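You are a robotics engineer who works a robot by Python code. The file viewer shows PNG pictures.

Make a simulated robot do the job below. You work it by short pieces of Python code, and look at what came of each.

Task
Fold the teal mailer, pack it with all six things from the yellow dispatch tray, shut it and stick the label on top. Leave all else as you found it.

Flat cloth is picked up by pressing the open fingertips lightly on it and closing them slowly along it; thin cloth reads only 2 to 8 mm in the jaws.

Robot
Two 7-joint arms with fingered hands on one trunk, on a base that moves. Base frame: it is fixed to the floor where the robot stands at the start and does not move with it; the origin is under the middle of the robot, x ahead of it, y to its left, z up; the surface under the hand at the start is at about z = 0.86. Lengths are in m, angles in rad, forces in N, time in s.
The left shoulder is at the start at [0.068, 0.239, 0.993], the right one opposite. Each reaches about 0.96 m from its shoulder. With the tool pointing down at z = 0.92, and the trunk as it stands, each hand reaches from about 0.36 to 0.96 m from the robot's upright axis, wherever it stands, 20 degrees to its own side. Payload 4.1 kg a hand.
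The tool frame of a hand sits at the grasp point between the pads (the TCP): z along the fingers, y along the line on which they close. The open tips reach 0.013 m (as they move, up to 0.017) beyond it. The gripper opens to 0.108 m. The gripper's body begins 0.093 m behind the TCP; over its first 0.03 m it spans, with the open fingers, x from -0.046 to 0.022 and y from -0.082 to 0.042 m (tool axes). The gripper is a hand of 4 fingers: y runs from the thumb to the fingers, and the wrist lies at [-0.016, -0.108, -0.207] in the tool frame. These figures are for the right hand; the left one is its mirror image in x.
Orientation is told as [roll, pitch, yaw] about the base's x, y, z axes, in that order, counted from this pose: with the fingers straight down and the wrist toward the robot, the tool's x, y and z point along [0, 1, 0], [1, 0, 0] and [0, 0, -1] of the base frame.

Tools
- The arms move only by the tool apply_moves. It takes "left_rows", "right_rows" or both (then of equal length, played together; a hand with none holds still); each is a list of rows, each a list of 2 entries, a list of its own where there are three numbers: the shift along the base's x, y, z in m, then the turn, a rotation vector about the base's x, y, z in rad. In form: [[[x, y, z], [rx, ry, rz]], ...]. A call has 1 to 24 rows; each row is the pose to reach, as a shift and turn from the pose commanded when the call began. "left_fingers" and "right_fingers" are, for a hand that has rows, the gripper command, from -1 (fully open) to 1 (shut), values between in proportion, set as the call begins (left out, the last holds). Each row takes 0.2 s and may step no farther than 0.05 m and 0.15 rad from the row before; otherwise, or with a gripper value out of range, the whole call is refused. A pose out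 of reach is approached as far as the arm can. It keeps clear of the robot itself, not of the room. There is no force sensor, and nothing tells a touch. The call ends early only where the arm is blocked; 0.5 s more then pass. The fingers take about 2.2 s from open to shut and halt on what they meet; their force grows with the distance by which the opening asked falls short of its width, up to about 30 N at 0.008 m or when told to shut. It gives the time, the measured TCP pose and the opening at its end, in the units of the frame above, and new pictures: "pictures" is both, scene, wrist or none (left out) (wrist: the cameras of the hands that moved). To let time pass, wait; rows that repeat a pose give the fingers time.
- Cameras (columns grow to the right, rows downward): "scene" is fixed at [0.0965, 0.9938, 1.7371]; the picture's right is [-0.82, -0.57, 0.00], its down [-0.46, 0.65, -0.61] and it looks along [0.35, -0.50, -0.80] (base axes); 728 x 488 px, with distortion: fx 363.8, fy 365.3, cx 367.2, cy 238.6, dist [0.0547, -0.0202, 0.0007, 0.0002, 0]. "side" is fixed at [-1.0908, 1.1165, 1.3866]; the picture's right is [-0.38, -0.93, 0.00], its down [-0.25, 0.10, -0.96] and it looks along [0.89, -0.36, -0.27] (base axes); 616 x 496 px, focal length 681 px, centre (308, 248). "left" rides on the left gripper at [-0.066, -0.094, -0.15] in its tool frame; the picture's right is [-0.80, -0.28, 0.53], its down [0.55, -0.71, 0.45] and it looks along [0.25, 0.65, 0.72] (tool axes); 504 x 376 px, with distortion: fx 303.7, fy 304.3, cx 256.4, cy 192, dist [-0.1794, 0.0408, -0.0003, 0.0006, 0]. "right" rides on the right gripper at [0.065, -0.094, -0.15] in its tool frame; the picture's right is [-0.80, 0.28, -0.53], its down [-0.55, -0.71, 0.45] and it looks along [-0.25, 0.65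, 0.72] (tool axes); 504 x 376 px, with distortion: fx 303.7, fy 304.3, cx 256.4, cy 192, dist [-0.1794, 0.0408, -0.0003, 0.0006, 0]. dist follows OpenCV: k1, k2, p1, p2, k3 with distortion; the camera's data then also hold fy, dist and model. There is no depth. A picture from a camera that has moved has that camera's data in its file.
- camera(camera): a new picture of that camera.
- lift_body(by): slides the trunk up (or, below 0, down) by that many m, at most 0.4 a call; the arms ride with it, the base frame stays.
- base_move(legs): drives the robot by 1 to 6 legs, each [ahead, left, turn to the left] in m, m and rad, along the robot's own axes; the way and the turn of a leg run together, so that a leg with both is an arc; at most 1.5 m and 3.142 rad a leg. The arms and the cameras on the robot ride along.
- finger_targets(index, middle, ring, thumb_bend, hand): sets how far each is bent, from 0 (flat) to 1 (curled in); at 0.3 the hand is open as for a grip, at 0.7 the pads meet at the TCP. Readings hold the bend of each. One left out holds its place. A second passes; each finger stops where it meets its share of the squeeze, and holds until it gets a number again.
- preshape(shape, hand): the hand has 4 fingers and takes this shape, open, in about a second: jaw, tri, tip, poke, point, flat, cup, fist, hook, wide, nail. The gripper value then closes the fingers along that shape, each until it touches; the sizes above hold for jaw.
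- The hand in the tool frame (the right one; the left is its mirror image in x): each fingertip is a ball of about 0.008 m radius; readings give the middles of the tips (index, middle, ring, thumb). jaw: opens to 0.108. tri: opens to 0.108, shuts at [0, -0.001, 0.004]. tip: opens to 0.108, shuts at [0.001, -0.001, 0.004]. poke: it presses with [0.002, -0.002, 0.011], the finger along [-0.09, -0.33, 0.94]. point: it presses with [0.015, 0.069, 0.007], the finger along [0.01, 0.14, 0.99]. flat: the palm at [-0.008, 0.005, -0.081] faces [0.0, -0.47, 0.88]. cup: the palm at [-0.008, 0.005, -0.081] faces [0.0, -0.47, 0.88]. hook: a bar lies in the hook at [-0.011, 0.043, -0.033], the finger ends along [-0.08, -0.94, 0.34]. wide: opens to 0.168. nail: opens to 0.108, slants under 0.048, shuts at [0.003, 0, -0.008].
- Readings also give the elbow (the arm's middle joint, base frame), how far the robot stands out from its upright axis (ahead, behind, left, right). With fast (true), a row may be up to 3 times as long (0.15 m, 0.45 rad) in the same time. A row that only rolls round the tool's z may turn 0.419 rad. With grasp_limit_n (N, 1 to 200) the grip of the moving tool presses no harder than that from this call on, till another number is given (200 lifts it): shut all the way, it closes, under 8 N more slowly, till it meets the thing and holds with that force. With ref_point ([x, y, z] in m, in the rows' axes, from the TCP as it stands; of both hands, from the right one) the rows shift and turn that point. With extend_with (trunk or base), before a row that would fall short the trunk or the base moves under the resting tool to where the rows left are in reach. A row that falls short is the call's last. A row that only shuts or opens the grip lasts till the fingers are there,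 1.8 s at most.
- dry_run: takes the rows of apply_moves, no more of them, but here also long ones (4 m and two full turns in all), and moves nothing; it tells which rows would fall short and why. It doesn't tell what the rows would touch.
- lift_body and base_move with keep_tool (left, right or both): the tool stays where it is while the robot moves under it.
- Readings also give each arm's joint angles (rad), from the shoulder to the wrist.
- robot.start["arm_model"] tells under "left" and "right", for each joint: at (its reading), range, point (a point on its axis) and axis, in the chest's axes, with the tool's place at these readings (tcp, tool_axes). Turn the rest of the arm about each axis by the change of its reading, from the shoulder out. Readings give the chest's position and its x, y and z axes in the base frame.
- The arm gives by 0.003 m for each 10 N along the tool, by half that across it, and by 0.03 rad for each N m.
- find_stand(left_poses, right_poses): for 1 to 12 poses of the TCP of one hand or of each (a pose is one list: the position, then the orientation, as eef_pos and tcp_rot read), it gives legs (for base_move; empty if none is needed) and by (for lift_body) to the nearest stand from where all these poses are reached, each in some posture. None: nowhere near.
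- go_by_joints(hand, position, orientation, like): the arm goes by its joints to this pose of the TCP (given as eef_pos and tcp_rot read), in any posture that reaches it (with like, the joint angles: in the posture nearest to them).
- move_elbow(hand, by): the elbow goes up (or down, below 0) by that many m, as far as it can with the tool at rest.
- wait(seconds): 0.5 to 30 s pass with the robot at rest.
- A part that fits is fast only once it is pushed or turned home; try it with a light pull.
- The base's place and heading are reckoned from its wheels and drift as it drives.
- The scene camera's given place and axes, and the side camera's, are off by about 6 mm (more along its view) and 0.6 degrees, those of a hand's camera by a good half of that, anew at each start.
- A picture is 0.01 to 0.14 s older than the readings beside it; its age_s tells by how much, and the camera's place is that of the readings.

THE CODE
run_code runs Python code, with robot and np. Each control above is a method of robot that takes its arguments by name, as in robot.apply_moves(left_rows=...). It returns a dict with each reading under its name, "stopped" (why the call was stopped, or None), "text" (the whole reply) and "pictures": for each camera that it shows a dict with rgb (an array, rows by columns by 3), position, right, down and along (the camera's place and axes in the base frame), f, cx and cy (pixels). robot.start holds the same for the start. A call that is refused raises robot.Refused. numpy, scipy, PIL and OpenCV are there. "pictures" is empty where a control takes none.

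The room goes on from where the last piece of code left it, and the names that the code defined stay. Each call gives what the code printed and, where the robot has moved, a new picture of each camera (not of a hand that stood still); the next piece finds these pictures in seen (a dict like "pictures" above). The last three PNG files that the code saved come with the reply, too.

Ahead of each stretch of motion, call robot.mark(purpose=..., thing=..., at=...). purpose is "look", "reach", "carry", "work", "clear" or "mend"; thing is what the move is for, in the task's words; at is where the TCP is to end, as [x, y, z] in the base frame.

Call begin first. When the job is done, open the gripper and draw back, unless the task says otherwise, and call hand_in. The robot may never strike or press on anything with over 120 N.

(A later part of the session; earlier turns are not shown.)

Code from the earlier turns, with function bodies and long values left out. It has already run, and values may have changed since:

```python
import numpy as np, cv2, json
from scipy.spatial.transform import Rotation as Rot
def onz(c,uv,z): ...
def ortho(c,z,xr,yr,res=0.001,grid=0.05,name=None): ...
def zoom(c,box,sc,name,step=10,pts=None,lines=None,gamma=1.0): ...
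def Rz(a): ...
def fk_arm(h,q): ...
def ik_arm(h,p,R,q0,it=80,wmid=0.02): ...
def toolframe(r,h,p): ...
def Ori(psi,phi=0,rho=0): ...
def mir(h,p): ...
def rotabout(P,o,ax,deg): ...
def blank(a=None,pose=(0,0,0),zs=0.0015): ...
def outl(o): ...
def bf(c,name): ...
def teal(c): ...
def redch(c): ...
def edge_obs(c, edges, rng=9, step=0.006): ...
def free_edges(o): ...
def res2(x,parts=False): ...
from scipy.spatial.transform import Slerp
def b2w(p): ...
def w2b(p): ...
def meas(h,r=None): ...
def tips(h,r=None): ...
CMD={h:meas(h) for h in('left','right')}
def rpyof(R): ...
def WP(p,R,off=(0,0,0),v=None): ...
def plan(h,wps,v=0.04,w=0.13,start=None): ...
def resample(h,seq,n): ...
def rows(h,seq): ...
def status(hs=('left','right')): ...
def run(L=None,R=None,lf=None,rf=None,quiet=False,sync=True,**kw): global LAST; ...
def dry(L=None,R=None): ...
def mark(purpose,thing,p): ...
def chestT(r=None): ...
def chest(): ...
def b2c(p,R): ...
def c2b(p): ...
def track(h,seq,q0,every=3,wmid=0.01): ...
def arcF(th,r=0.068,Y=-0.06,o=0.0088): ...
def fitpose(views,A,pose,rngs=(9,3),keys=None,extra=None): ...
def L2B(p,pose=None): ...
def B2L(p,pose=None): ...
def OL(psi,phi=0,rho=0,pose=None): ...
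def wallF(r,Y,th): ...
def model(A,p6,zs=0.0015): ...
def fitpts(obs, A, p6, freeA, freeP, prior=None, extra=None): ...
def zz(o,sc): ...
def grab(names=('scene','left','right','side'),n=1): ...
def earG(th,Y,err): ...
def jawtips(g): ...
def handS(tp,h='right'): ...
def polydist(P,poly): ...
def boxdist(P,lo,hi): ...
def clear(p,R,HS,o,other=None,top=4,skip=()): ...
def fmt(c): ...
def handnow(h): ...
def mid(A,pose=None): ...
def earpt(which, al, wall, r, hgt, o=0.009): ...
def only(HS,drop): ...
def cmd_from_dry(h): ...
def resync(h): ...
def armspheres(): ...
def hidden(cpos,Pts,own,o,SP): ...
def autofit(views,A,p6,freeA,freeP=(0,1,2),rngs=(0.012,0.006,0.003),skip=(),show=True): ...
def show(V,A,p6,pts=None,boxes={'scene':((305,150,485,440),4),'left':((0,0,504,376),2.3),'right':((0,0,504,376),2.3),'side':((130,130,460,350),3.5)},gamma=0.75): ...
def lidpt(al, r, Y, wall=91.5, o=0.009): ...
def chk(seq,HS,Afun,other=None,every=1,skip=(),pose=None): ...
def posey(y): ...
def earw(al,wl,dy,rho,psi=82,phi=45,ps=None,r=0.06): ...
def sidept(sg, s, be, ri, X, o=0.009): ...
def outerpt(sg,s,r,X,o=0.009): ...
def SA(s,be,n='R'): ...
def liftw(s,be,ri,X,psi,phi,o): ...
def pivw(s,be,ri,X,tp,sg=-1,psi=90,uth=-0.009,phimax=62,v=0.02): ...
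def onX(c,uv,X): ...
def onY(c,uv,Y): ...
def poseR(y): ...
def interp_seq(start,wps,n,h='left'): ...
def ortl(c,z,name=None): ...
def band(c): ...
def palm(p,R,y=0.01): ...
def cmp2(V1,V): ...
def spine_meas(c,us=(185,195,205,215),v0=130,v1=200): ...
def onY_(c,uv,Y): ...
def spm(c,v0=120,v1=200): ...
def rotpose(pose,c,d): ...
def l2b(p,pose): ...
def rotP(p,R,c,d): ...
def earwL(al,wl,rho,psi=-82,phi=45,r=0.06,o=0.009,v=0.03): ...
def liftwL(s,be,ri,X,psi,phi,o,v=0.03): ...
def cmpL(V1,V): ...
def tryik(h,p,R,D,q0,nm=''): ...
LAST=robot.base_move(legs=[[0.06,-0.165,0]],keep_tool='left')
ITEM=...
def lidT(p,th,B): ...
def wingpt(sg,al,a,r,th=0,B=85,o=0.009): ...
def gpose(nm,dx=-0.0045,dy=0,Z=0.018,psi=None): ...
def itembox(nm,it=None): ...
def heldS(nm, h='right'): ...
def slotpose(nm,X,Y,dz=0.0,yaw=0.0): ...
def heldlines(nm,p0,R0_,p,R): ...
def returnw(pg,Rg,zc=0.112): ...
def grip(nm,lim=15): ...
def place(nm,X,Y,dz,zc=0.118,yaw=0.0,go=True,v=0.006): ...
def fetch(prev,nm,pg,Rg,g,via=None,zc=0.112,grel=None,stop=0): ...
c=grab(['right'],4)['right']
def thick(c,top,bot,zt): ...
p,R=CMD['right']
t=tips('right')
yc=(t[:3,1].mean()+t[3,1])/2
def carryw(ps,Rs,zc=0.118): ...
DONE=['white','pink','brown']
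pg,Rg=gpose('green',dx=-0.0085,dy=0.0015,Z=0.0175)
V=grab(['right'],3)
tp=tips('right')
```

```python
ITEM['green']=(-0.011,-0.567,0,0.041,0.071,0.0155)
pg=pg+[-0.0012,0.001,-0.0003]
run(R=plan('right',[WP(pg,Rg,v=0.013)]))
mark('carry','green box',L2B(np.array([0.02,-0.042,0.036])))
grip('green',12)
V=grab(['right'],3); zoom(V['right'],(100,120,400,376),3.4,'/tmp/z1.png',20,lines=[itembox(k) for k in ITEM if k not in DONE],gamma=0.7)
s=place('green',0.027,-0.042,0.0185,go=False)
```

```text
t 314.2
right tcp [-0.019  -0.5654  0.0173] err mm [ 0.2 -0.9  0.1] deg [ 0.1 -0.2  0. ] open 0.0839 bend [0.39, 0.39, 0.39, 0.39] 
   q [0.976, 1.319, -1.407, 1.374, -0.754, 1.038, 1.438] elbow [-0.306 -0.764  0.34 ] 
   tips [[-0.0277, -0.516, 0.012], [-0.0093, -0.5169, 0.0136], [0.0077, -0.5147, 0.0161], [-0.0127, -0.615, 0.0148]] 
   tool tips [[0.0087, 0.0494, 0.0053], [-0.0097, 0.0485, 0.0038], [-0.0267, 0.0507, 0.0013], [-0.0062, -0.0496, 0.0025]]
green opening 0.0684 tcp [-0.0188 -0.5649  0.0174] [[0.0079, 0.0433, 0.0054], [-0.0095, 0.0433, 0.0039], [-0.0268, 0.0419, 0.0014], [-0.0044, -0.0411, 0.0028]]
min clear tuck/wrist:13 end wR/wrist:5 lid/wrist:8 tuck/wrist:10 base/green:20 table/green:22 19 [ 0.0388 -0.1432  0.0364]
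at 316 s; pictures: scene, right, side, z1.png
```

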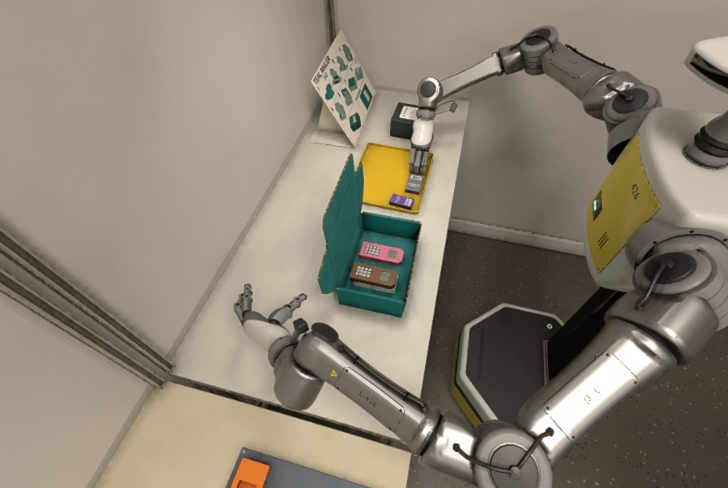

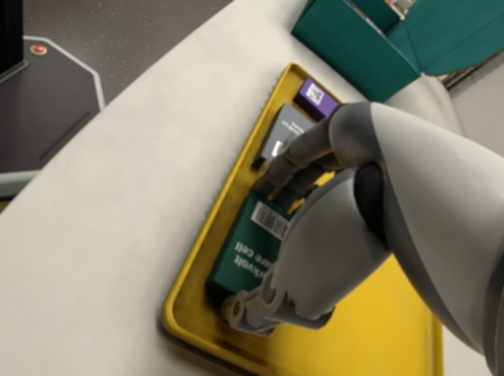

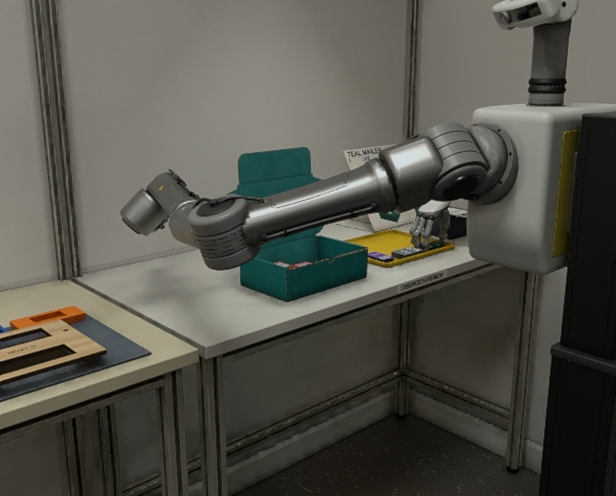

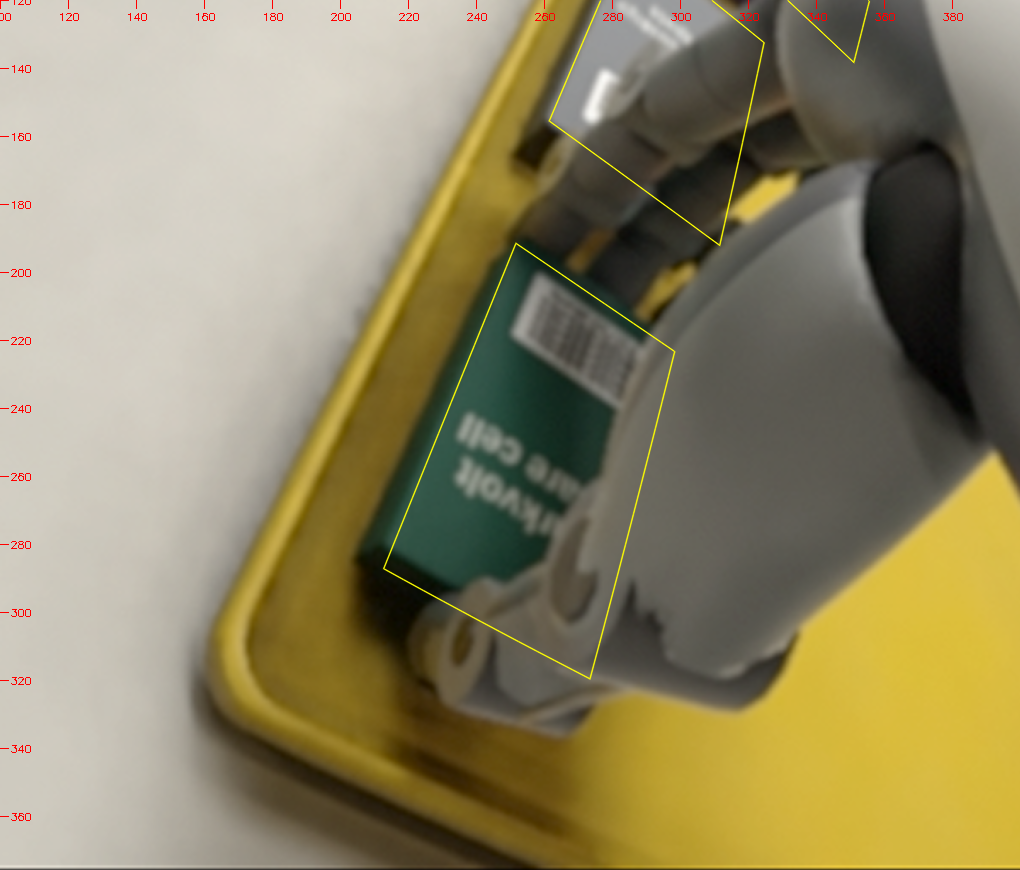

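```python
ITEM['green']=(-0.012,-0.564,0,0.041,0.071,0.0155)
s=place('green',0.0245,-0.043,0.0185)
V=grab(['right'],2); zoom(V['right'],(100,120,400,376),3.4,'/tmp/z1.png',20,gamma=0.7)
```

```text
min clear tuck/wrist:17 end wR/wrist:6 lid/wrist:11 tuck/wrist:13 base/green:20 table/green:22 19 [ 0.0374 -0.1472  0.0364]
t 321.0
right tcp [ 0.0371 -0.1471  0.0376] err mm [-0.3  0.1  1.2] deg [ 0.2  0.1 -0.1] open 0.0664 bend [0.44, 0.45, 0.45, 0.46] 
   q [1.367, 0.592, -1.548, 1.241, -1.004, 0.773, 2.159] elbow [-0.126 -0.527  0.323] 
   tips [[0.0277, -0.1053, 0.0329], [0.0465, -0.1049, 0.0337], [0.0633, -0.1049, 0.0363], [0.042, -0.1882, 0.0347]] 
   tool tips [[0.0088, 0.0419, 0.0048], [-0.01, 0.0421, 0.004], [-0.0268, 0.0419, 0.0014], [-0.0044, -0.0411, 0.0028]]
at 321 s; pictures: scene, right, side, z1.png
```

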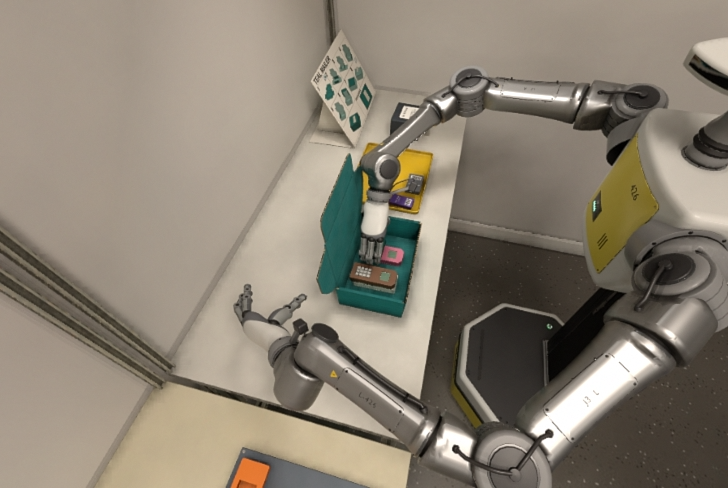

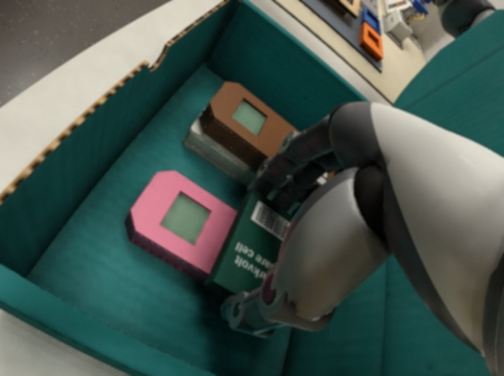

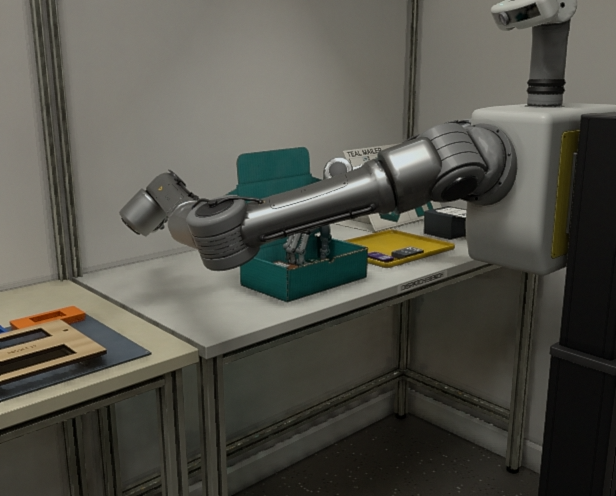

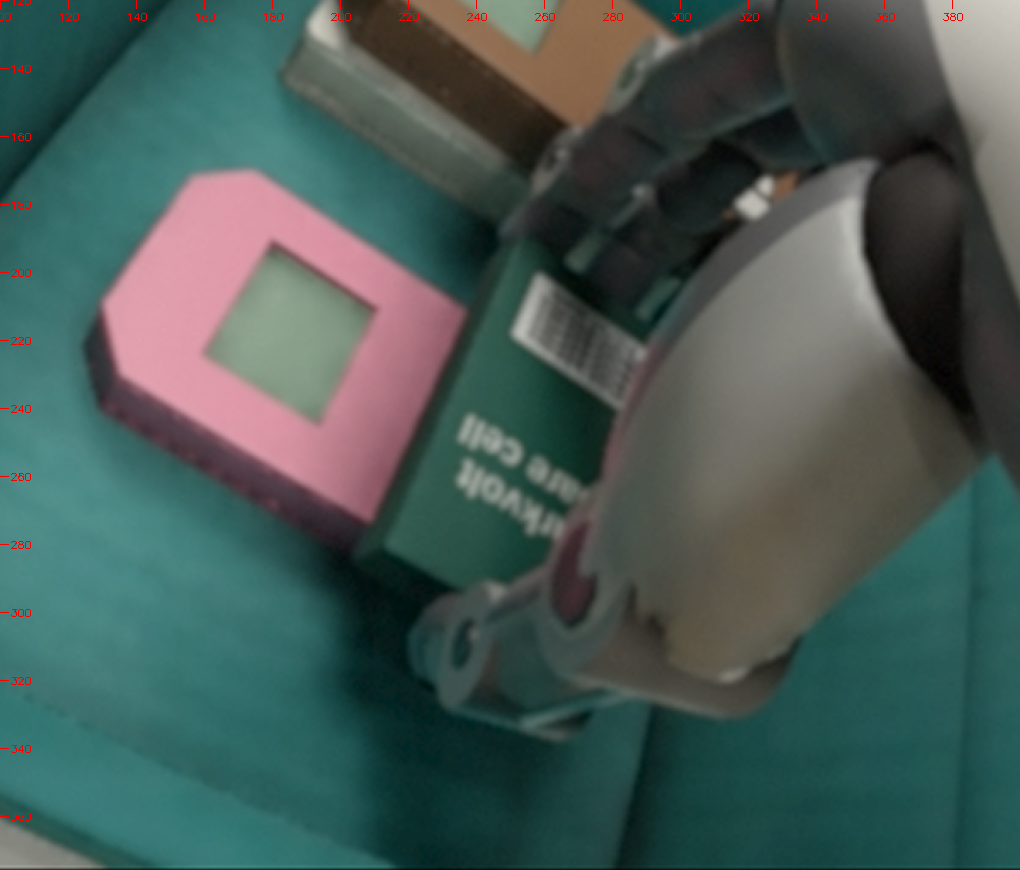

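```python
DONE+=['green']
ITEM['gray']=(-0.012,-0.4585,0,0.049,0.080,0.017)
pg,Rg=gpose('gray',dx=-0.008,dy=0.002,Z=0.0178)
fetch('green','gray',pg,Rg,-0.8,grel=-0.48,stop=2,via=[WP([0.012,-0.30,0.112],Ori(90.5),v=0.046),WP([-0.012,-0.41,0.092],Rg,v=0.046),WP([-0.019,-0.448,0.07],Rg,v=0.04)])
V=grab(['right'],3); tp=tips('right')
zoom(V['right'],(100,120,400,376),3.4,'/tmp/z1.png',20,lines=[itembox(k) for k in ITEM if k not in DONE]+[[t,t-[0,0,0.025]] for t in tp],gamma=0.7)
```

```text
min clear iR/thT:10 15 [13, 17, 10, 22, 39, 29, 20, 40, 60, 53, 42, 31]
t 325.4
right tcp [-0.0192 -0.4586  0.0428] err mm [ 0.8 -2.1  0.8] deg [-0.1  0.2  0.3] open 0.0969 bend [0.34, 0.34, 0.34, 0.34] 
   q [1.087, 1.243, -1.419, 1.541, -0.874, 0.932, 1.726] elbow [-0.274 -0.745  0.347] 
   tips [[-0.0286, -0.4022, 0.0384], [-0.0096, -0.4031, 0.0388], [0.008, -0.4026, 0.042], [-0.0118, -0.5136, 0.0397]] 
   tool tips [[0.009, 0.0564, 0.0044], [-0.0099, 0.0554, 0.0039], [-0.0275, 0.0558, 0.0006], [-0.0072, -0.0551, 0.0031]]
at 325 s; pictures: scene, right, side, z2.png, z1.png
```

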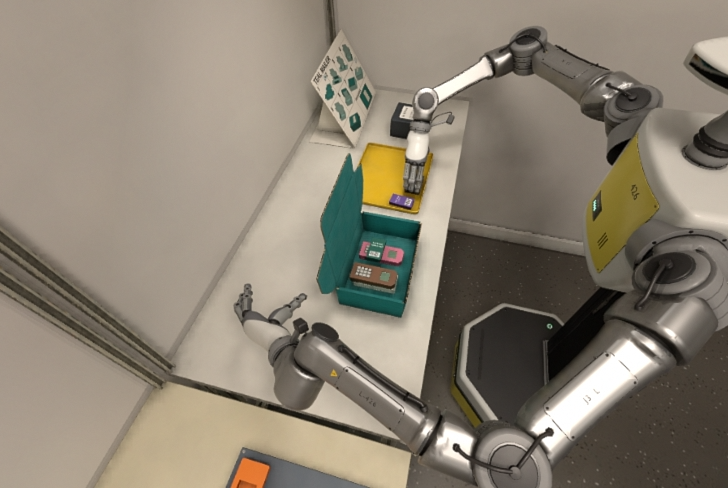

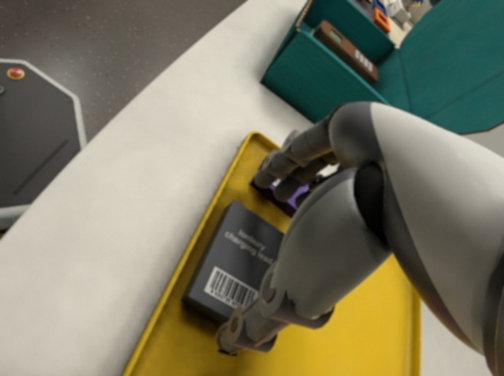

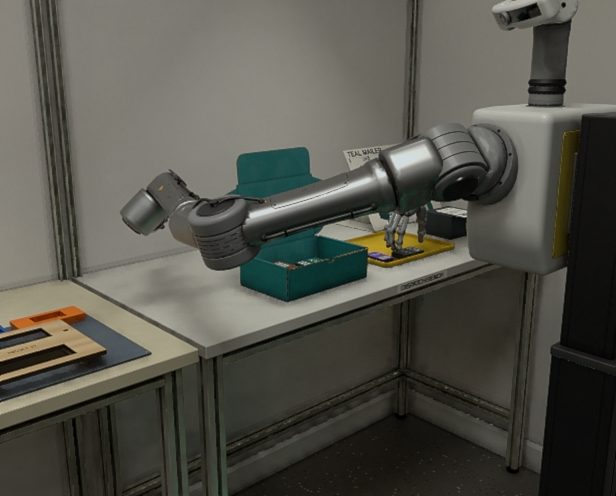

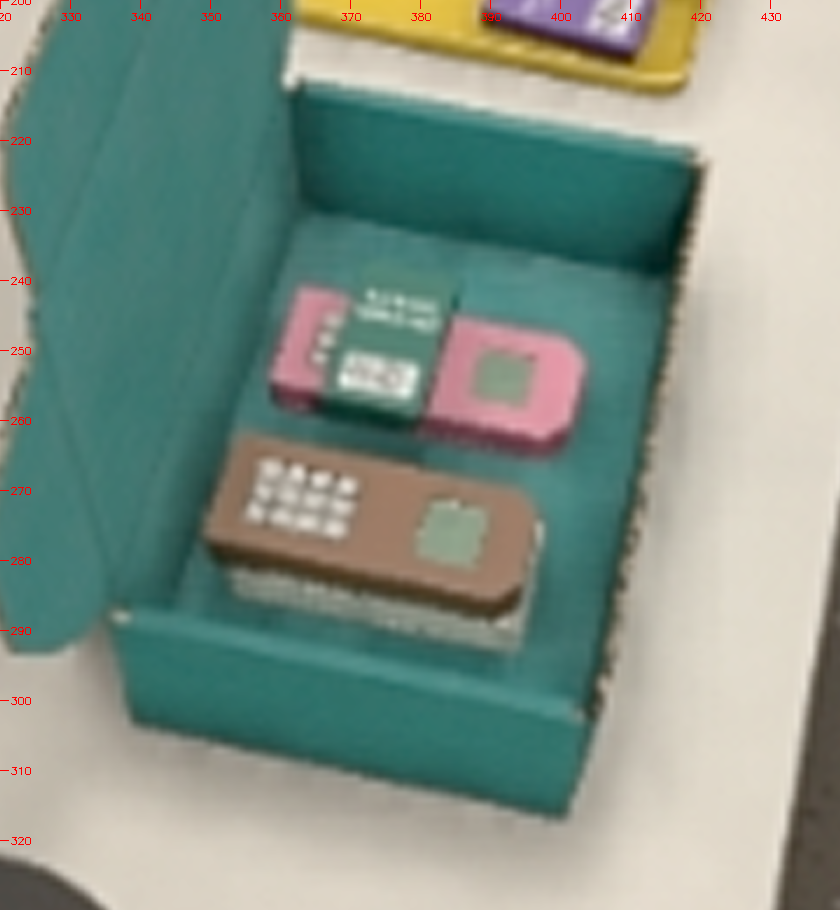

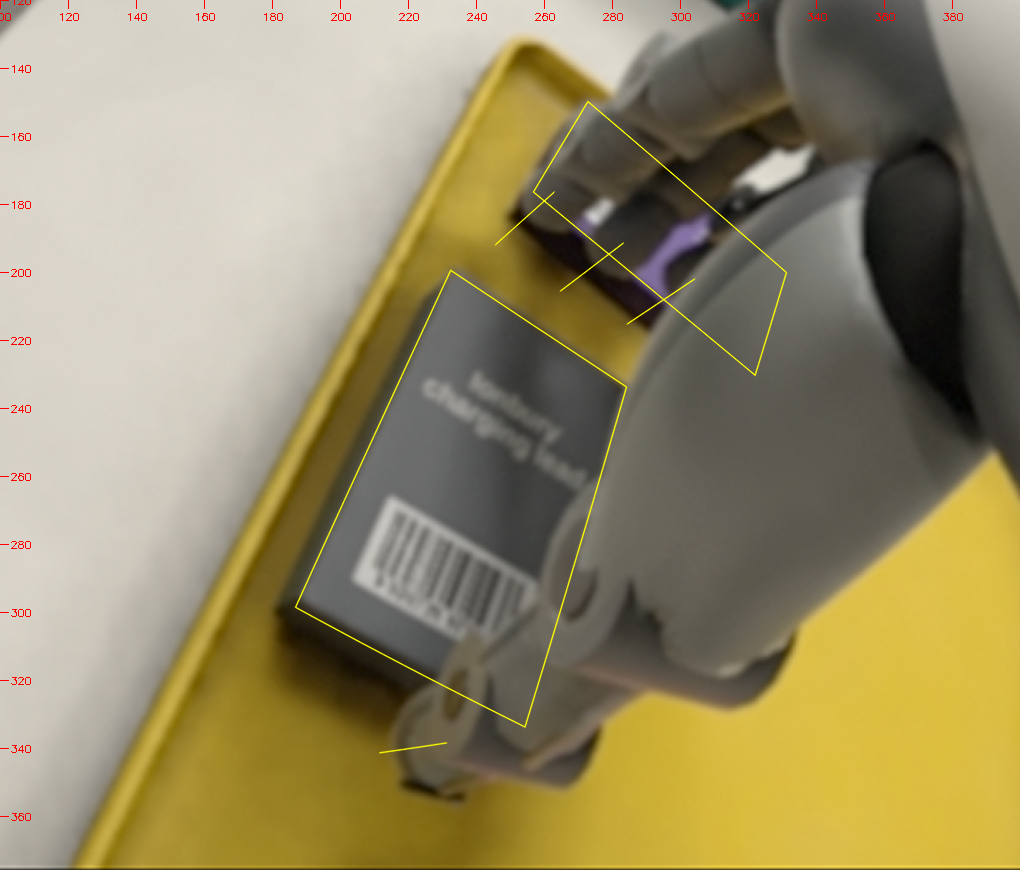

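```python
pg=pg+[0,-0.001,-0.0003]
run(R=plan('right',[WP(pg,Rg,v=0.013)]),quiet=True)
mark('carry','grey box',L2B(np.array([-0.035,-0.045,0.036])))
grip('gray',12)
t=tips('right'); yc=(t[:3,1].mean()+t[3,1])/2; print(yc)
ITEM['gray']=(-0.012,yc,0,0.049,0.080,0.017)
if 0.072<LAST['right_opening']<0.084:
    s=place('gray',-0.027,-0.045,0.0185)
V=grab(['right'],2); zoom(V['right'],(100,120,400,376),3.4,'/tmp/z1.png',20,gamma=0.7)
```

```text
gray opening 0.0743 tcp [-0.0188 -0.4583  0.0173] [[0.0089, 0.0452, 0.0049], [-0.01, 0.0451, 0.004], [-0.0274, 0.0459, 0.0003], [-0.0054, -0.0459, 0.0035]]
-0.4585056602880297
min clear iR/thT:17 end base/gray:20 table/gray:22 iR/thP:27 F/idxP:31 sR/thP:33 16 [-0.0141 -0.1489  0.0363]
t 331.5
right tcp [-0.0127 -0.1482  0.0361] err mm [ 1.4  0.7 -0.2] deg [ 0.1 -0.2 -0.2] open 0.0737 bend [0.43, 0.43, 0.43, 0.43] 
   q [1.386, 0.654, -1.59, 1.44, -1.098, 0.679, 2.316] elbow [-0.131 -0.547  0.338] 
   tips [[-0.0221, -0.1031, 0.0312], [-0.004, -0.103, 0.0318], [0.0141, -0.102, 0.0359], [-0.0067, -0.194, 0.0326]] 
   tool tips [[0.0089, 0.0452, 0.0049], [-0.0092, 0.0451, 0.0044], [-0.0274, 0.0459, 0.0003], [-0.0054, -0.0459, 0.0035]]
at 331 s; pictures: scene, right, side, z1.png
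```

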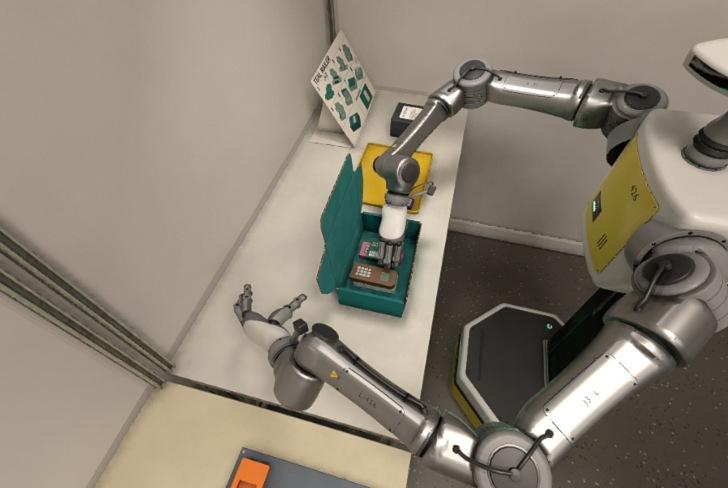

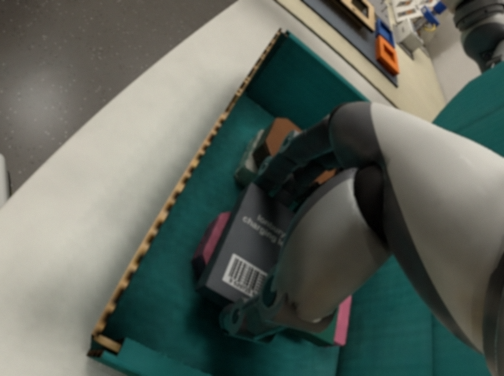

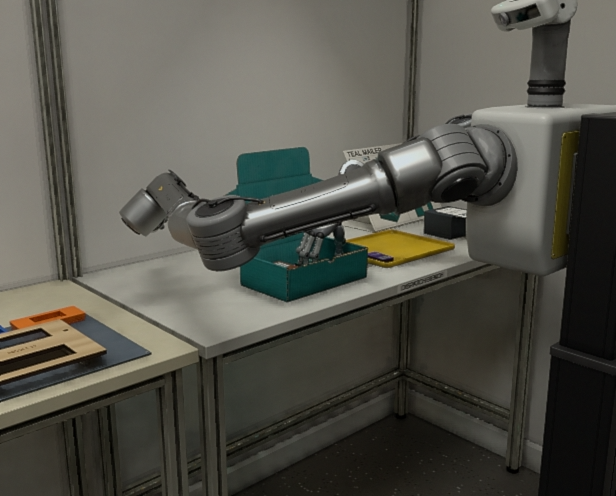

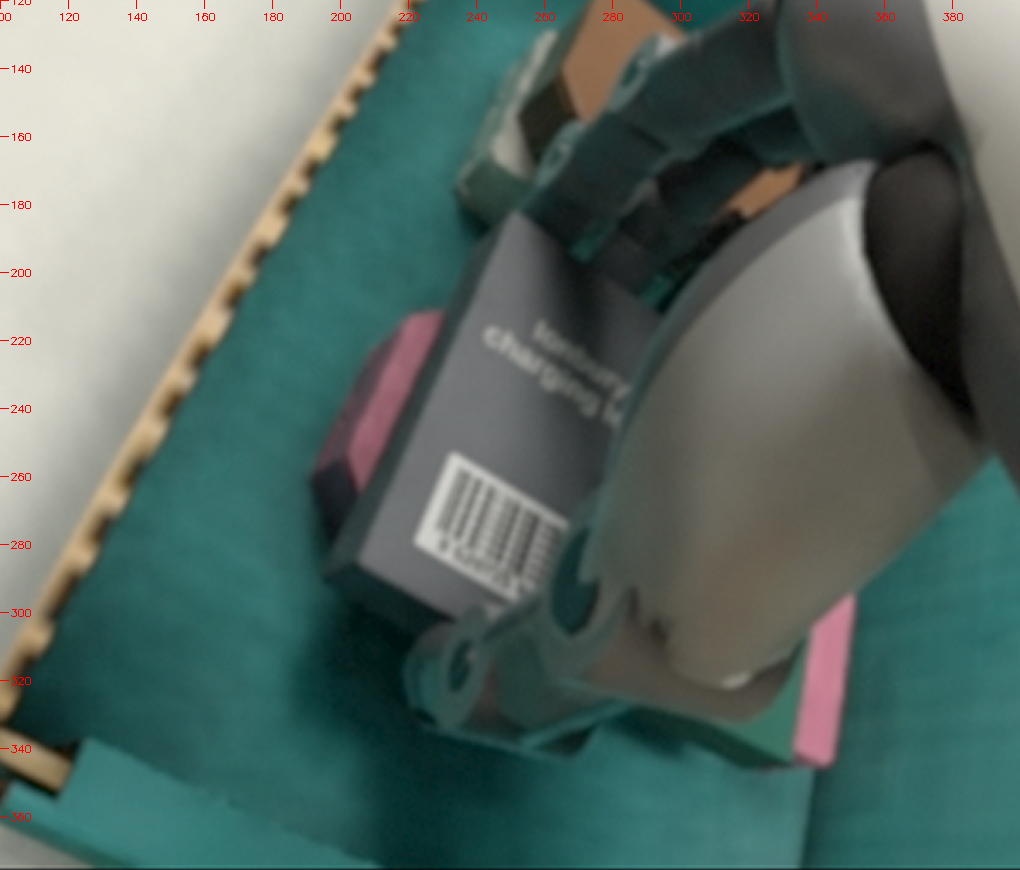

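```python
DONE+=['gray']
pg,Rg=gpose('purple',dx=0.003,dy=0.008,Z=0.0172,psi=-6)
via=[WP([-0.012,-0.27,0.118],Ori(55),v=0.046),WP([0.0,-0.335,0.105],Ori(15),v=0.046),WP([0.014,-0.358,0.072],Rg,v=0.04)]
p,R=CMD['right']; s=plan('right',[WP(p+[0,0,0.07],R)]+via+[WP(pg,Rg)]); q=track('right',s,LAST['right_joint angles'],every=4); dry(R=s)
fetch('gray','purple',pg,Rg,-0.63,stop=2,via=via)
V=grab(['right'],3); tp=tips('right')
zoom(V['right'],(100,120,400,376),3.4,'/tmp/z1.png',20,lines=[itembox(k) for k in ITEM if k not in DONE]+[[t,t-[0,0,0.025]] for t in tp],gamma=0.7)
```

```text
0 e0.000 [ 1.44  0.67 -1.58  1.46 -1.07  0.72  2.34] mg 0.66 elb [-0.13 -0.55  0.36] wr [ 0.   -0.26  0.28]
4 e0.000 [ 1.6   0.9  -1.74  1.7  -1.22  0.52  2.84] mg 0.16 elb [-0.16 -0.61  0.44] wr [-0.04 -0.33  0.32]
8 e0.032 [ 2.13  0.8  -2.55  1.94 -0.65 -0.13  2.9 ] mg 0.02 elb [-0.19 -0.54  0.59] wr [-0.08 -0.36  0.33]
9 e0.063 [ 2.14  0.81 -2.55  2.04 -0.29 -0.25  2.62] mg 0.02 elb [-0.2  -0.54  0.59] wr [-0.09 -0.35  0.34]
10 e0.016 [ 2.08  0.87 -2.55  2.13  0.11 -0.4   2.26] mg 0.02 elb [-0.2  -0.57  0.58] wr [-0.09 -0.37  0.32]
12 e0.000 [ 2.04  0.91 -2.5   2.21  0.35 -0.6   2.2 ] mg 0.06 elb [-0.2  -0.59  0.56] wr [-0.1  -0.38  0.31]
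16 e0.000 [ 1.75  0.91 -2.26  2.17  0.54 -0.97  2.24] mg 0.31 elb [-0.17 -0.61  0.48] wr [-0.09 -0.36  0.25]
17 e0.000 [ 1.65  0.91 -2.2   2.13  0.5  -1.    2.22] mg 0.36 elb [-0.17 -0.62  0.44] wr [-0.09 -0.36  0.22]
every row is in reach
right fingertips at the last pose, as now bent (base frame): [[0.523, 0.297, 0.873], [0.527, 0.279, 0.873], [0.532, 0.262, 0.876], [0.438, 0.261, 0.874]]
min clear iR/thT:11 21 [23, 23, 11, 22, 28, 39, 40, 30, 27, 23, 24, 31, 42, 41, 47, 55, 44, 33]
t 339.6
right tcp [ 0.0182 -0.3575  0.0427] err mm [1.  2.3 0.7] deg [-0.  -0.1  0.3] open 0.0879 bend [0.37, 0.38, 0.37, 0.37] 
   q [1.559, 0.986, -2.018, 2.18, 0.553, -1.1, 2.065] elbow [-0.18  -0.643  0.428] 
   tips [[0.0709, -0.3537, 0.0384], [0.0697, -0.3708, 0.0391], [0.0674, -0.3902, 0.0418], [-0.0341, -0.3583, 0.0391]] 
   tool tips [[0.009, 0.0521, 0.0043], [-0.0081, 0.0526, 0.0036], [-0.0276, 0.0522, 0.0009], [-0.006, -0.052, 0.0035]]
at 340 s; pictures: scene, right, side, z2.png, z1.png
```

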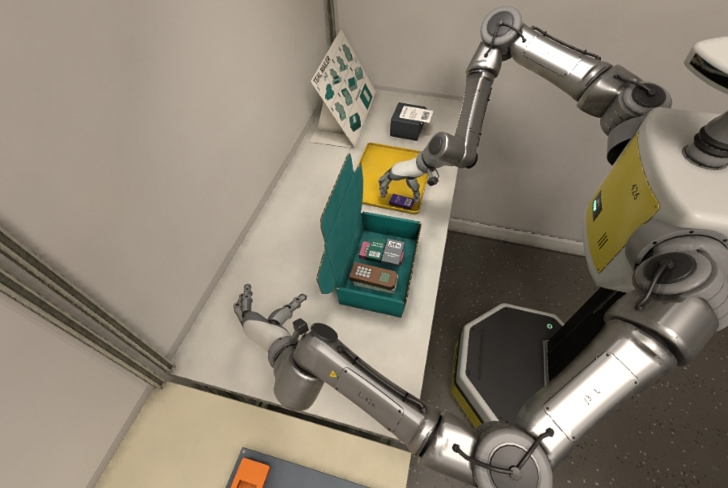

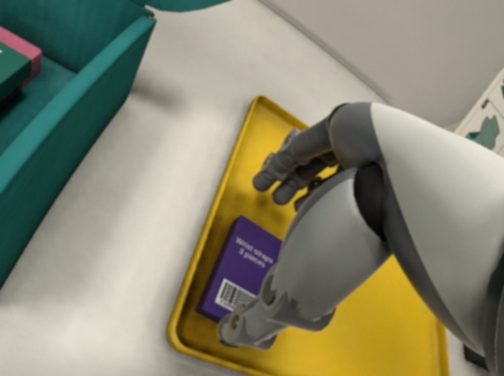

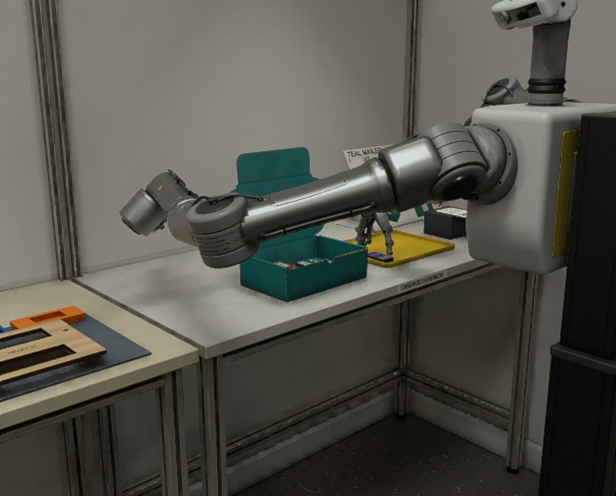

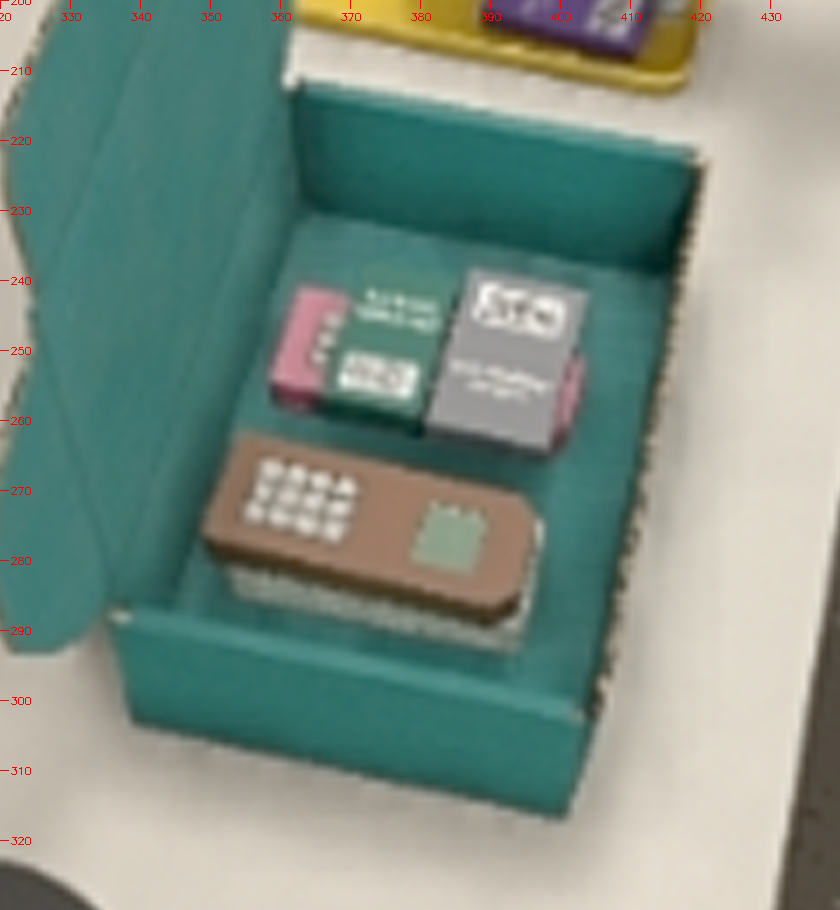

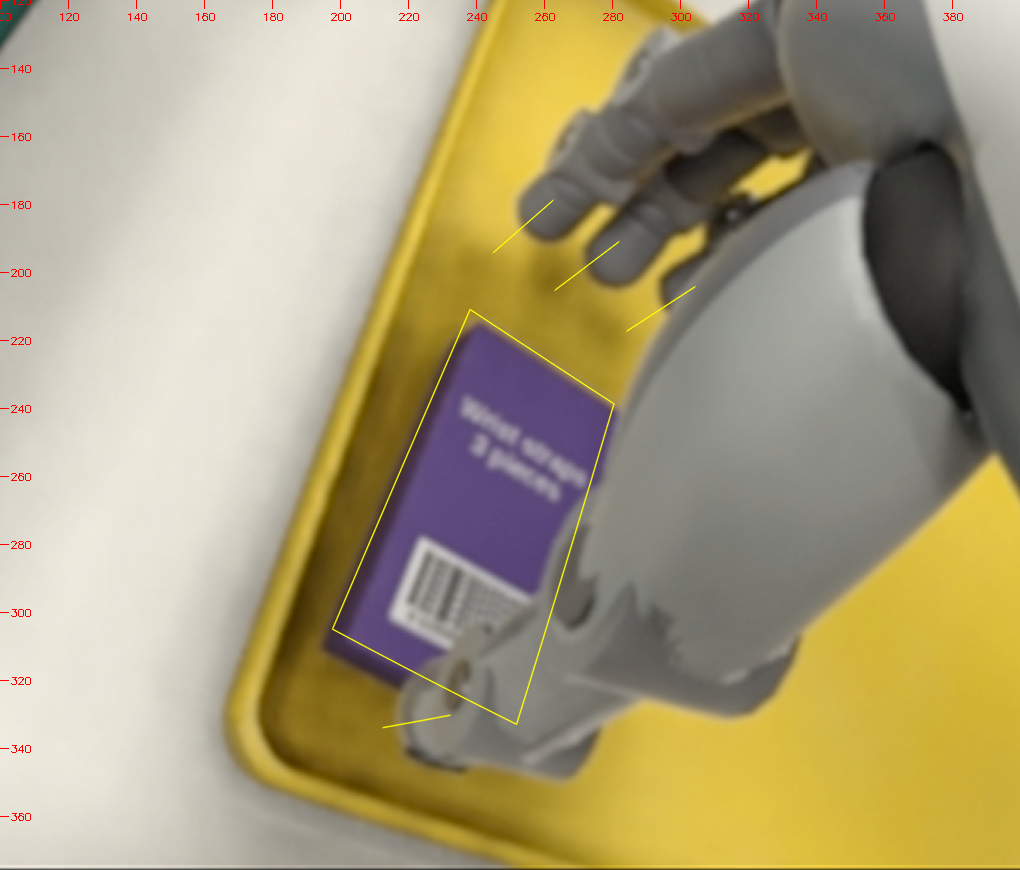

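```python
c=V['right']
print([onz(c,u,0.0155).round(4) for u in [(241,215),(202,306),(219,315.5),(281,241)]])
for z in (0.008,0.011): print(z,[onz(c,u,z).round(4) for u in [(200,352),(225,361.5),(250,371),(200,355.5),(225,365)]])
ortho(c,0.0125,(-0.07,0.09),(-0.42,-0.31),res=0.0002,grid=0.01,name='/tmp/z1.png')
```

```text
[array([ 0.0505, -0.3546,  0.0155]), array([-0.0212, -0.3465,  0.0155]), array([-0.0228, -0.3587,  0.0155]), array([ 0.0467, -0.392 ,  0.0155])]
0.008 [array([-0.0454, -0.3562,  0.008 ]), array([-0.0461, -0.3735,  0.008 ]), array([-0.0471, -0.392 ,  0.008 ]), array([-0.0473, -0.3568,  0.008 ]), array([-0.048 , -0.3741,  0.008 ])]
0.011 [array([-0.0458, -0.355 ,  0.011 ]), array([-0.0465, -0.3721,  0.011 ]), array([-0.0475, -0.3902,  0.011 ]), array([-0.0477, -0.3556,  0.011 ]), array([-0.0484, -0.3726,  0.011 ])]
at 340 s; pictures: z1.png
```

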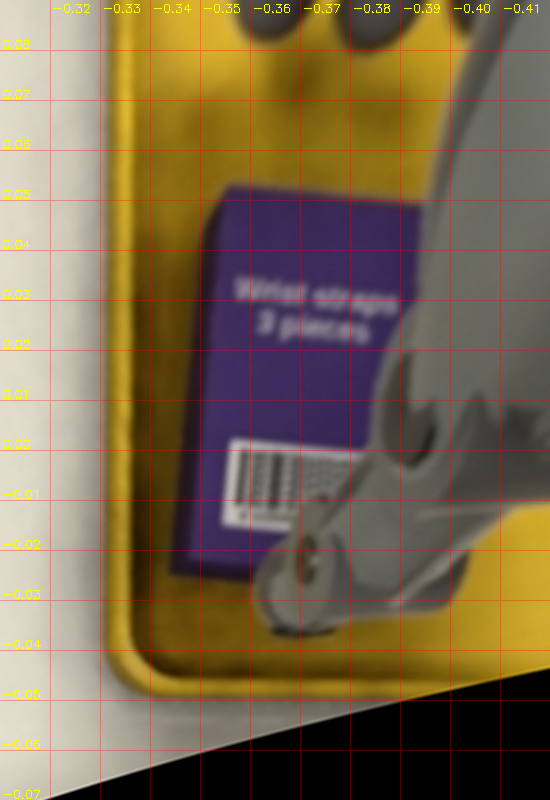

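```python
ITEM['purple']=(0.0128,-0.370,-6,0.073,0.0398,0.0155)
pg=pg+[0,-0.0015,-0.0003]
run(R=plan('right',[WP(pg,Rg,v=0.013)]))
mark('carry','purple box',L2B(np.array([-0.003,0.05,0.056])))
grip('purple',12)
V=grab(['right'],3); zoom(V['right'],(100,120,400,376),3.4,'/tmp/z1.png',20,lines=[itembox('purple')],gamma=0.7)
def carryw(ps,Rs,zc=0.118):
    p,R=CMD['right']; Rm=Slerp([0,1],Rot.from_matrix([R,Rs]))
    return [WP(p+[0,0,0.012],R,v=0.012),WP(p+[0,0.003,0.04],Rm(0.1).as_matrix(),v=0.03),WP([p[0],-0.33,0.098],Rm(0.5).as_matrix(),v=0.042),
            WP([ps[0]-0.002,-0.27,zc],Rm(0.85).as_matrix(),v=0.045),WP([ps[0]-0.002,ps[1]-0.045,zc],Rs,v=0.045),WP([ps[0],ps[1]-0.008,zc-0.022],Rs,v=0.03)]
s=place('purple',-0.002,0.048,0.0385,go=False); q=track('right',s,LAST['right_joint angles'],every=4); dry(R=s)
```

```text
t 340.5
right tcp [ 0.0181 -0.3589  0.017 ] err mm [0.9 2.3 0.1] deg [-0.  -0.1  0.3] open 0.0879 bend [0.37, 0.38, 0.37, 0.37] 
   q [1.501, 0.965, -2.019, 2.147, 0.499, -1.096, 2.079] elbow [-0.179 -0.643  0.404] 
   tips [[0.0708, -0.3552, 0.0127], [0.0696, -0.3722, 0.0134], [0.0673, -0.3916, 0.0161], [-0.0342, -0.3597, 0.0134]] 
   tool tips [[0.009, 0.0521, 0.0043], [-0.0081, 0.0526, 0.0036], [-0.0276, 0.0522, 0.0009], [-0.006, -0.052, 0.0035]]
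purple opening 0.0704 tcp [ 0.0182 -0.3589  0.0172] [[0.0085, 0.0408, 0.0036], [-0.0098, 0.0421, 0.0041], [-0.0262, 0.0412, 0.0006], [-0.005, -0.0437, 0.0025]]
min clear lid/midP:14 end lid/midP:13 B/midP:14 F/thP:35 base/purple:40 table/purple:42 17 [ 0.0203 -0.0439  0.0562]
0 e0.000 [ 1.49  0.97 -1.97  2.15  0.53 -1.12  2.04] mg 0.36 elb [-0.18 -0.65  0.4 ] wr [-0.09 -0.37  0.24]
4 e0.000 [ 1.57  0.93 -1.79  2.2   0.74 -1.22  1.9 ] mg 0.31 elb [-0.17 -0.63  0.43] wr [-0.09 -0.31  0.32]
8 e0.000 [ 1.6   0.6  -1.66  2.02  0.86 -1.36  1.92] mg 0.49 elb [-0.12 -0.51  0.41] wr [-0.09 -0.18  0.33]
12 e0.000 [ 1.59  0.31 -1.62  1.75  0.88 -1.39  1.91] mg 0.61 elb [-0.11 -0.4   0.38] wr [-0.09 -0.07  0.3 ]
16 e0.000 [ 1.51  0.26 -1.63  1.69  0.81 -1.39  1.9 ] mg 0.62 elb [-0.11 -0.39  0.34] wr [-0.09 -0.06  0.26]
every row is in reach
right fingertips at the last pose, as now bent (base frame): [[0.411, 0.598, 0.912], [0.419, 0.58, 0.912], [0.424, 0.564, 0.915], [0.337, 0.554, 0.913]]
at 342 s; pictures: scene, right, side, z1.png
```

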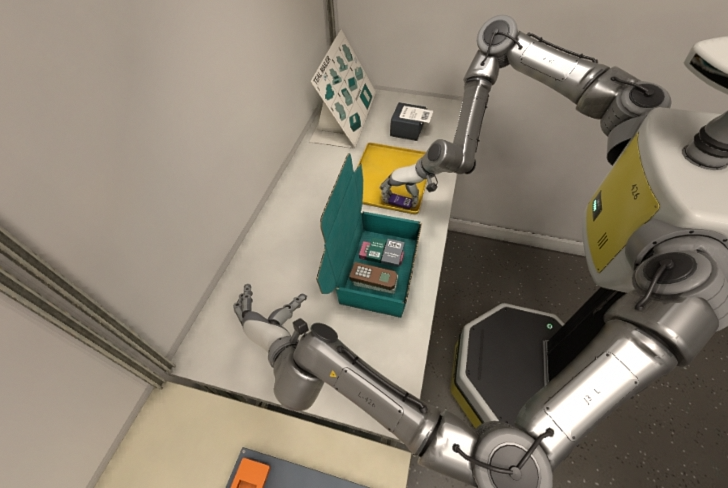

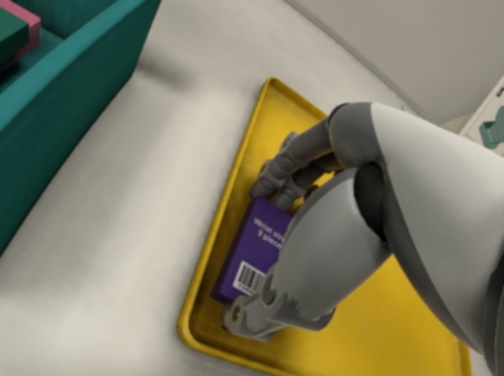

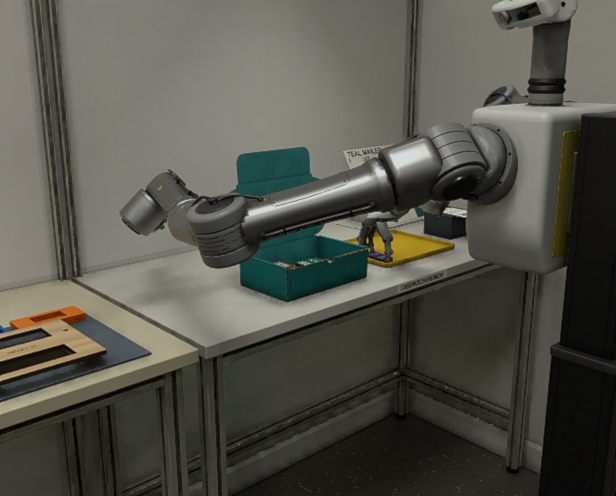

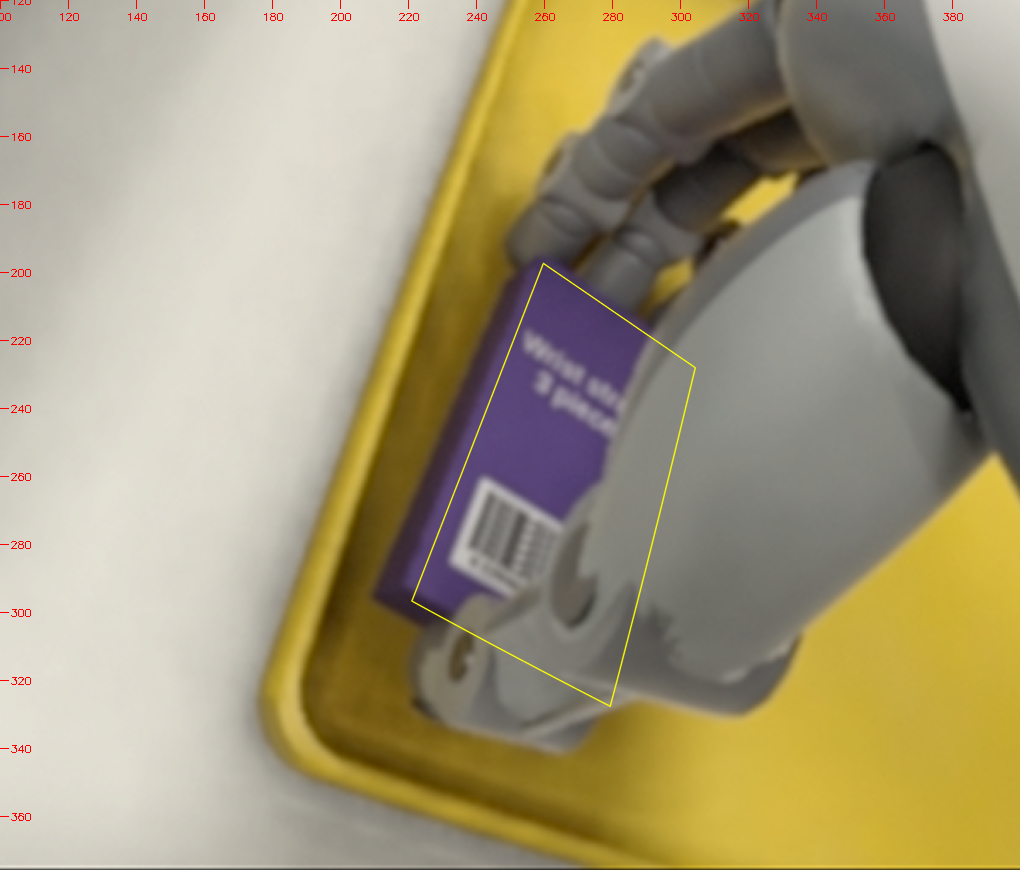

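```python
ITEM['purple']=(0.016,-0.3695,-6,0.073,0.0398,0.0155)
s=place('purple',-0.003,0.044,0.0385)
V=grab(['right'],2); zoom(V['right'],(100,120,400,376),3.4,'/tmp/z1.png',20,gamma=0.7)
```

```text
min clear lid/midP:18 end lid/midP:17 B/midP:18 F/thP:31 base/purple:40 table/purple:42 16 [ 0.0162 -0.0488  0.0562]
t 345.5
right tcp [ 0.0162 -0.0479  0.0582] err mm [0.  0.9 2. ] deg [-0.2 -0.1 -0. ] open 0.0702 bend [0.45, 0.45, 0.45, 0.43] 
   q [1.73, 0.276, -1.854, 1.756, 0.927, -1.204, 2.089] elbow [-0.119 -0.372  0.419] 
   tips [[0.0569, -0.0388, 0.0546], [0.0572, -0.058, 0.0542], [0.0578, -0.0735, 0.0578], [-0.0274, -0.0536, 0.0556]] 
   tool tips [[0.0085, 0.0408, 0.0036], [-0.0107, 0.0408, 0.0041], [-0.0262, 0.0412, 0.0006], [-0.005, -0.0437, 0.0025]]
at 345 s; pictures: scene, right, side, z1.png
```

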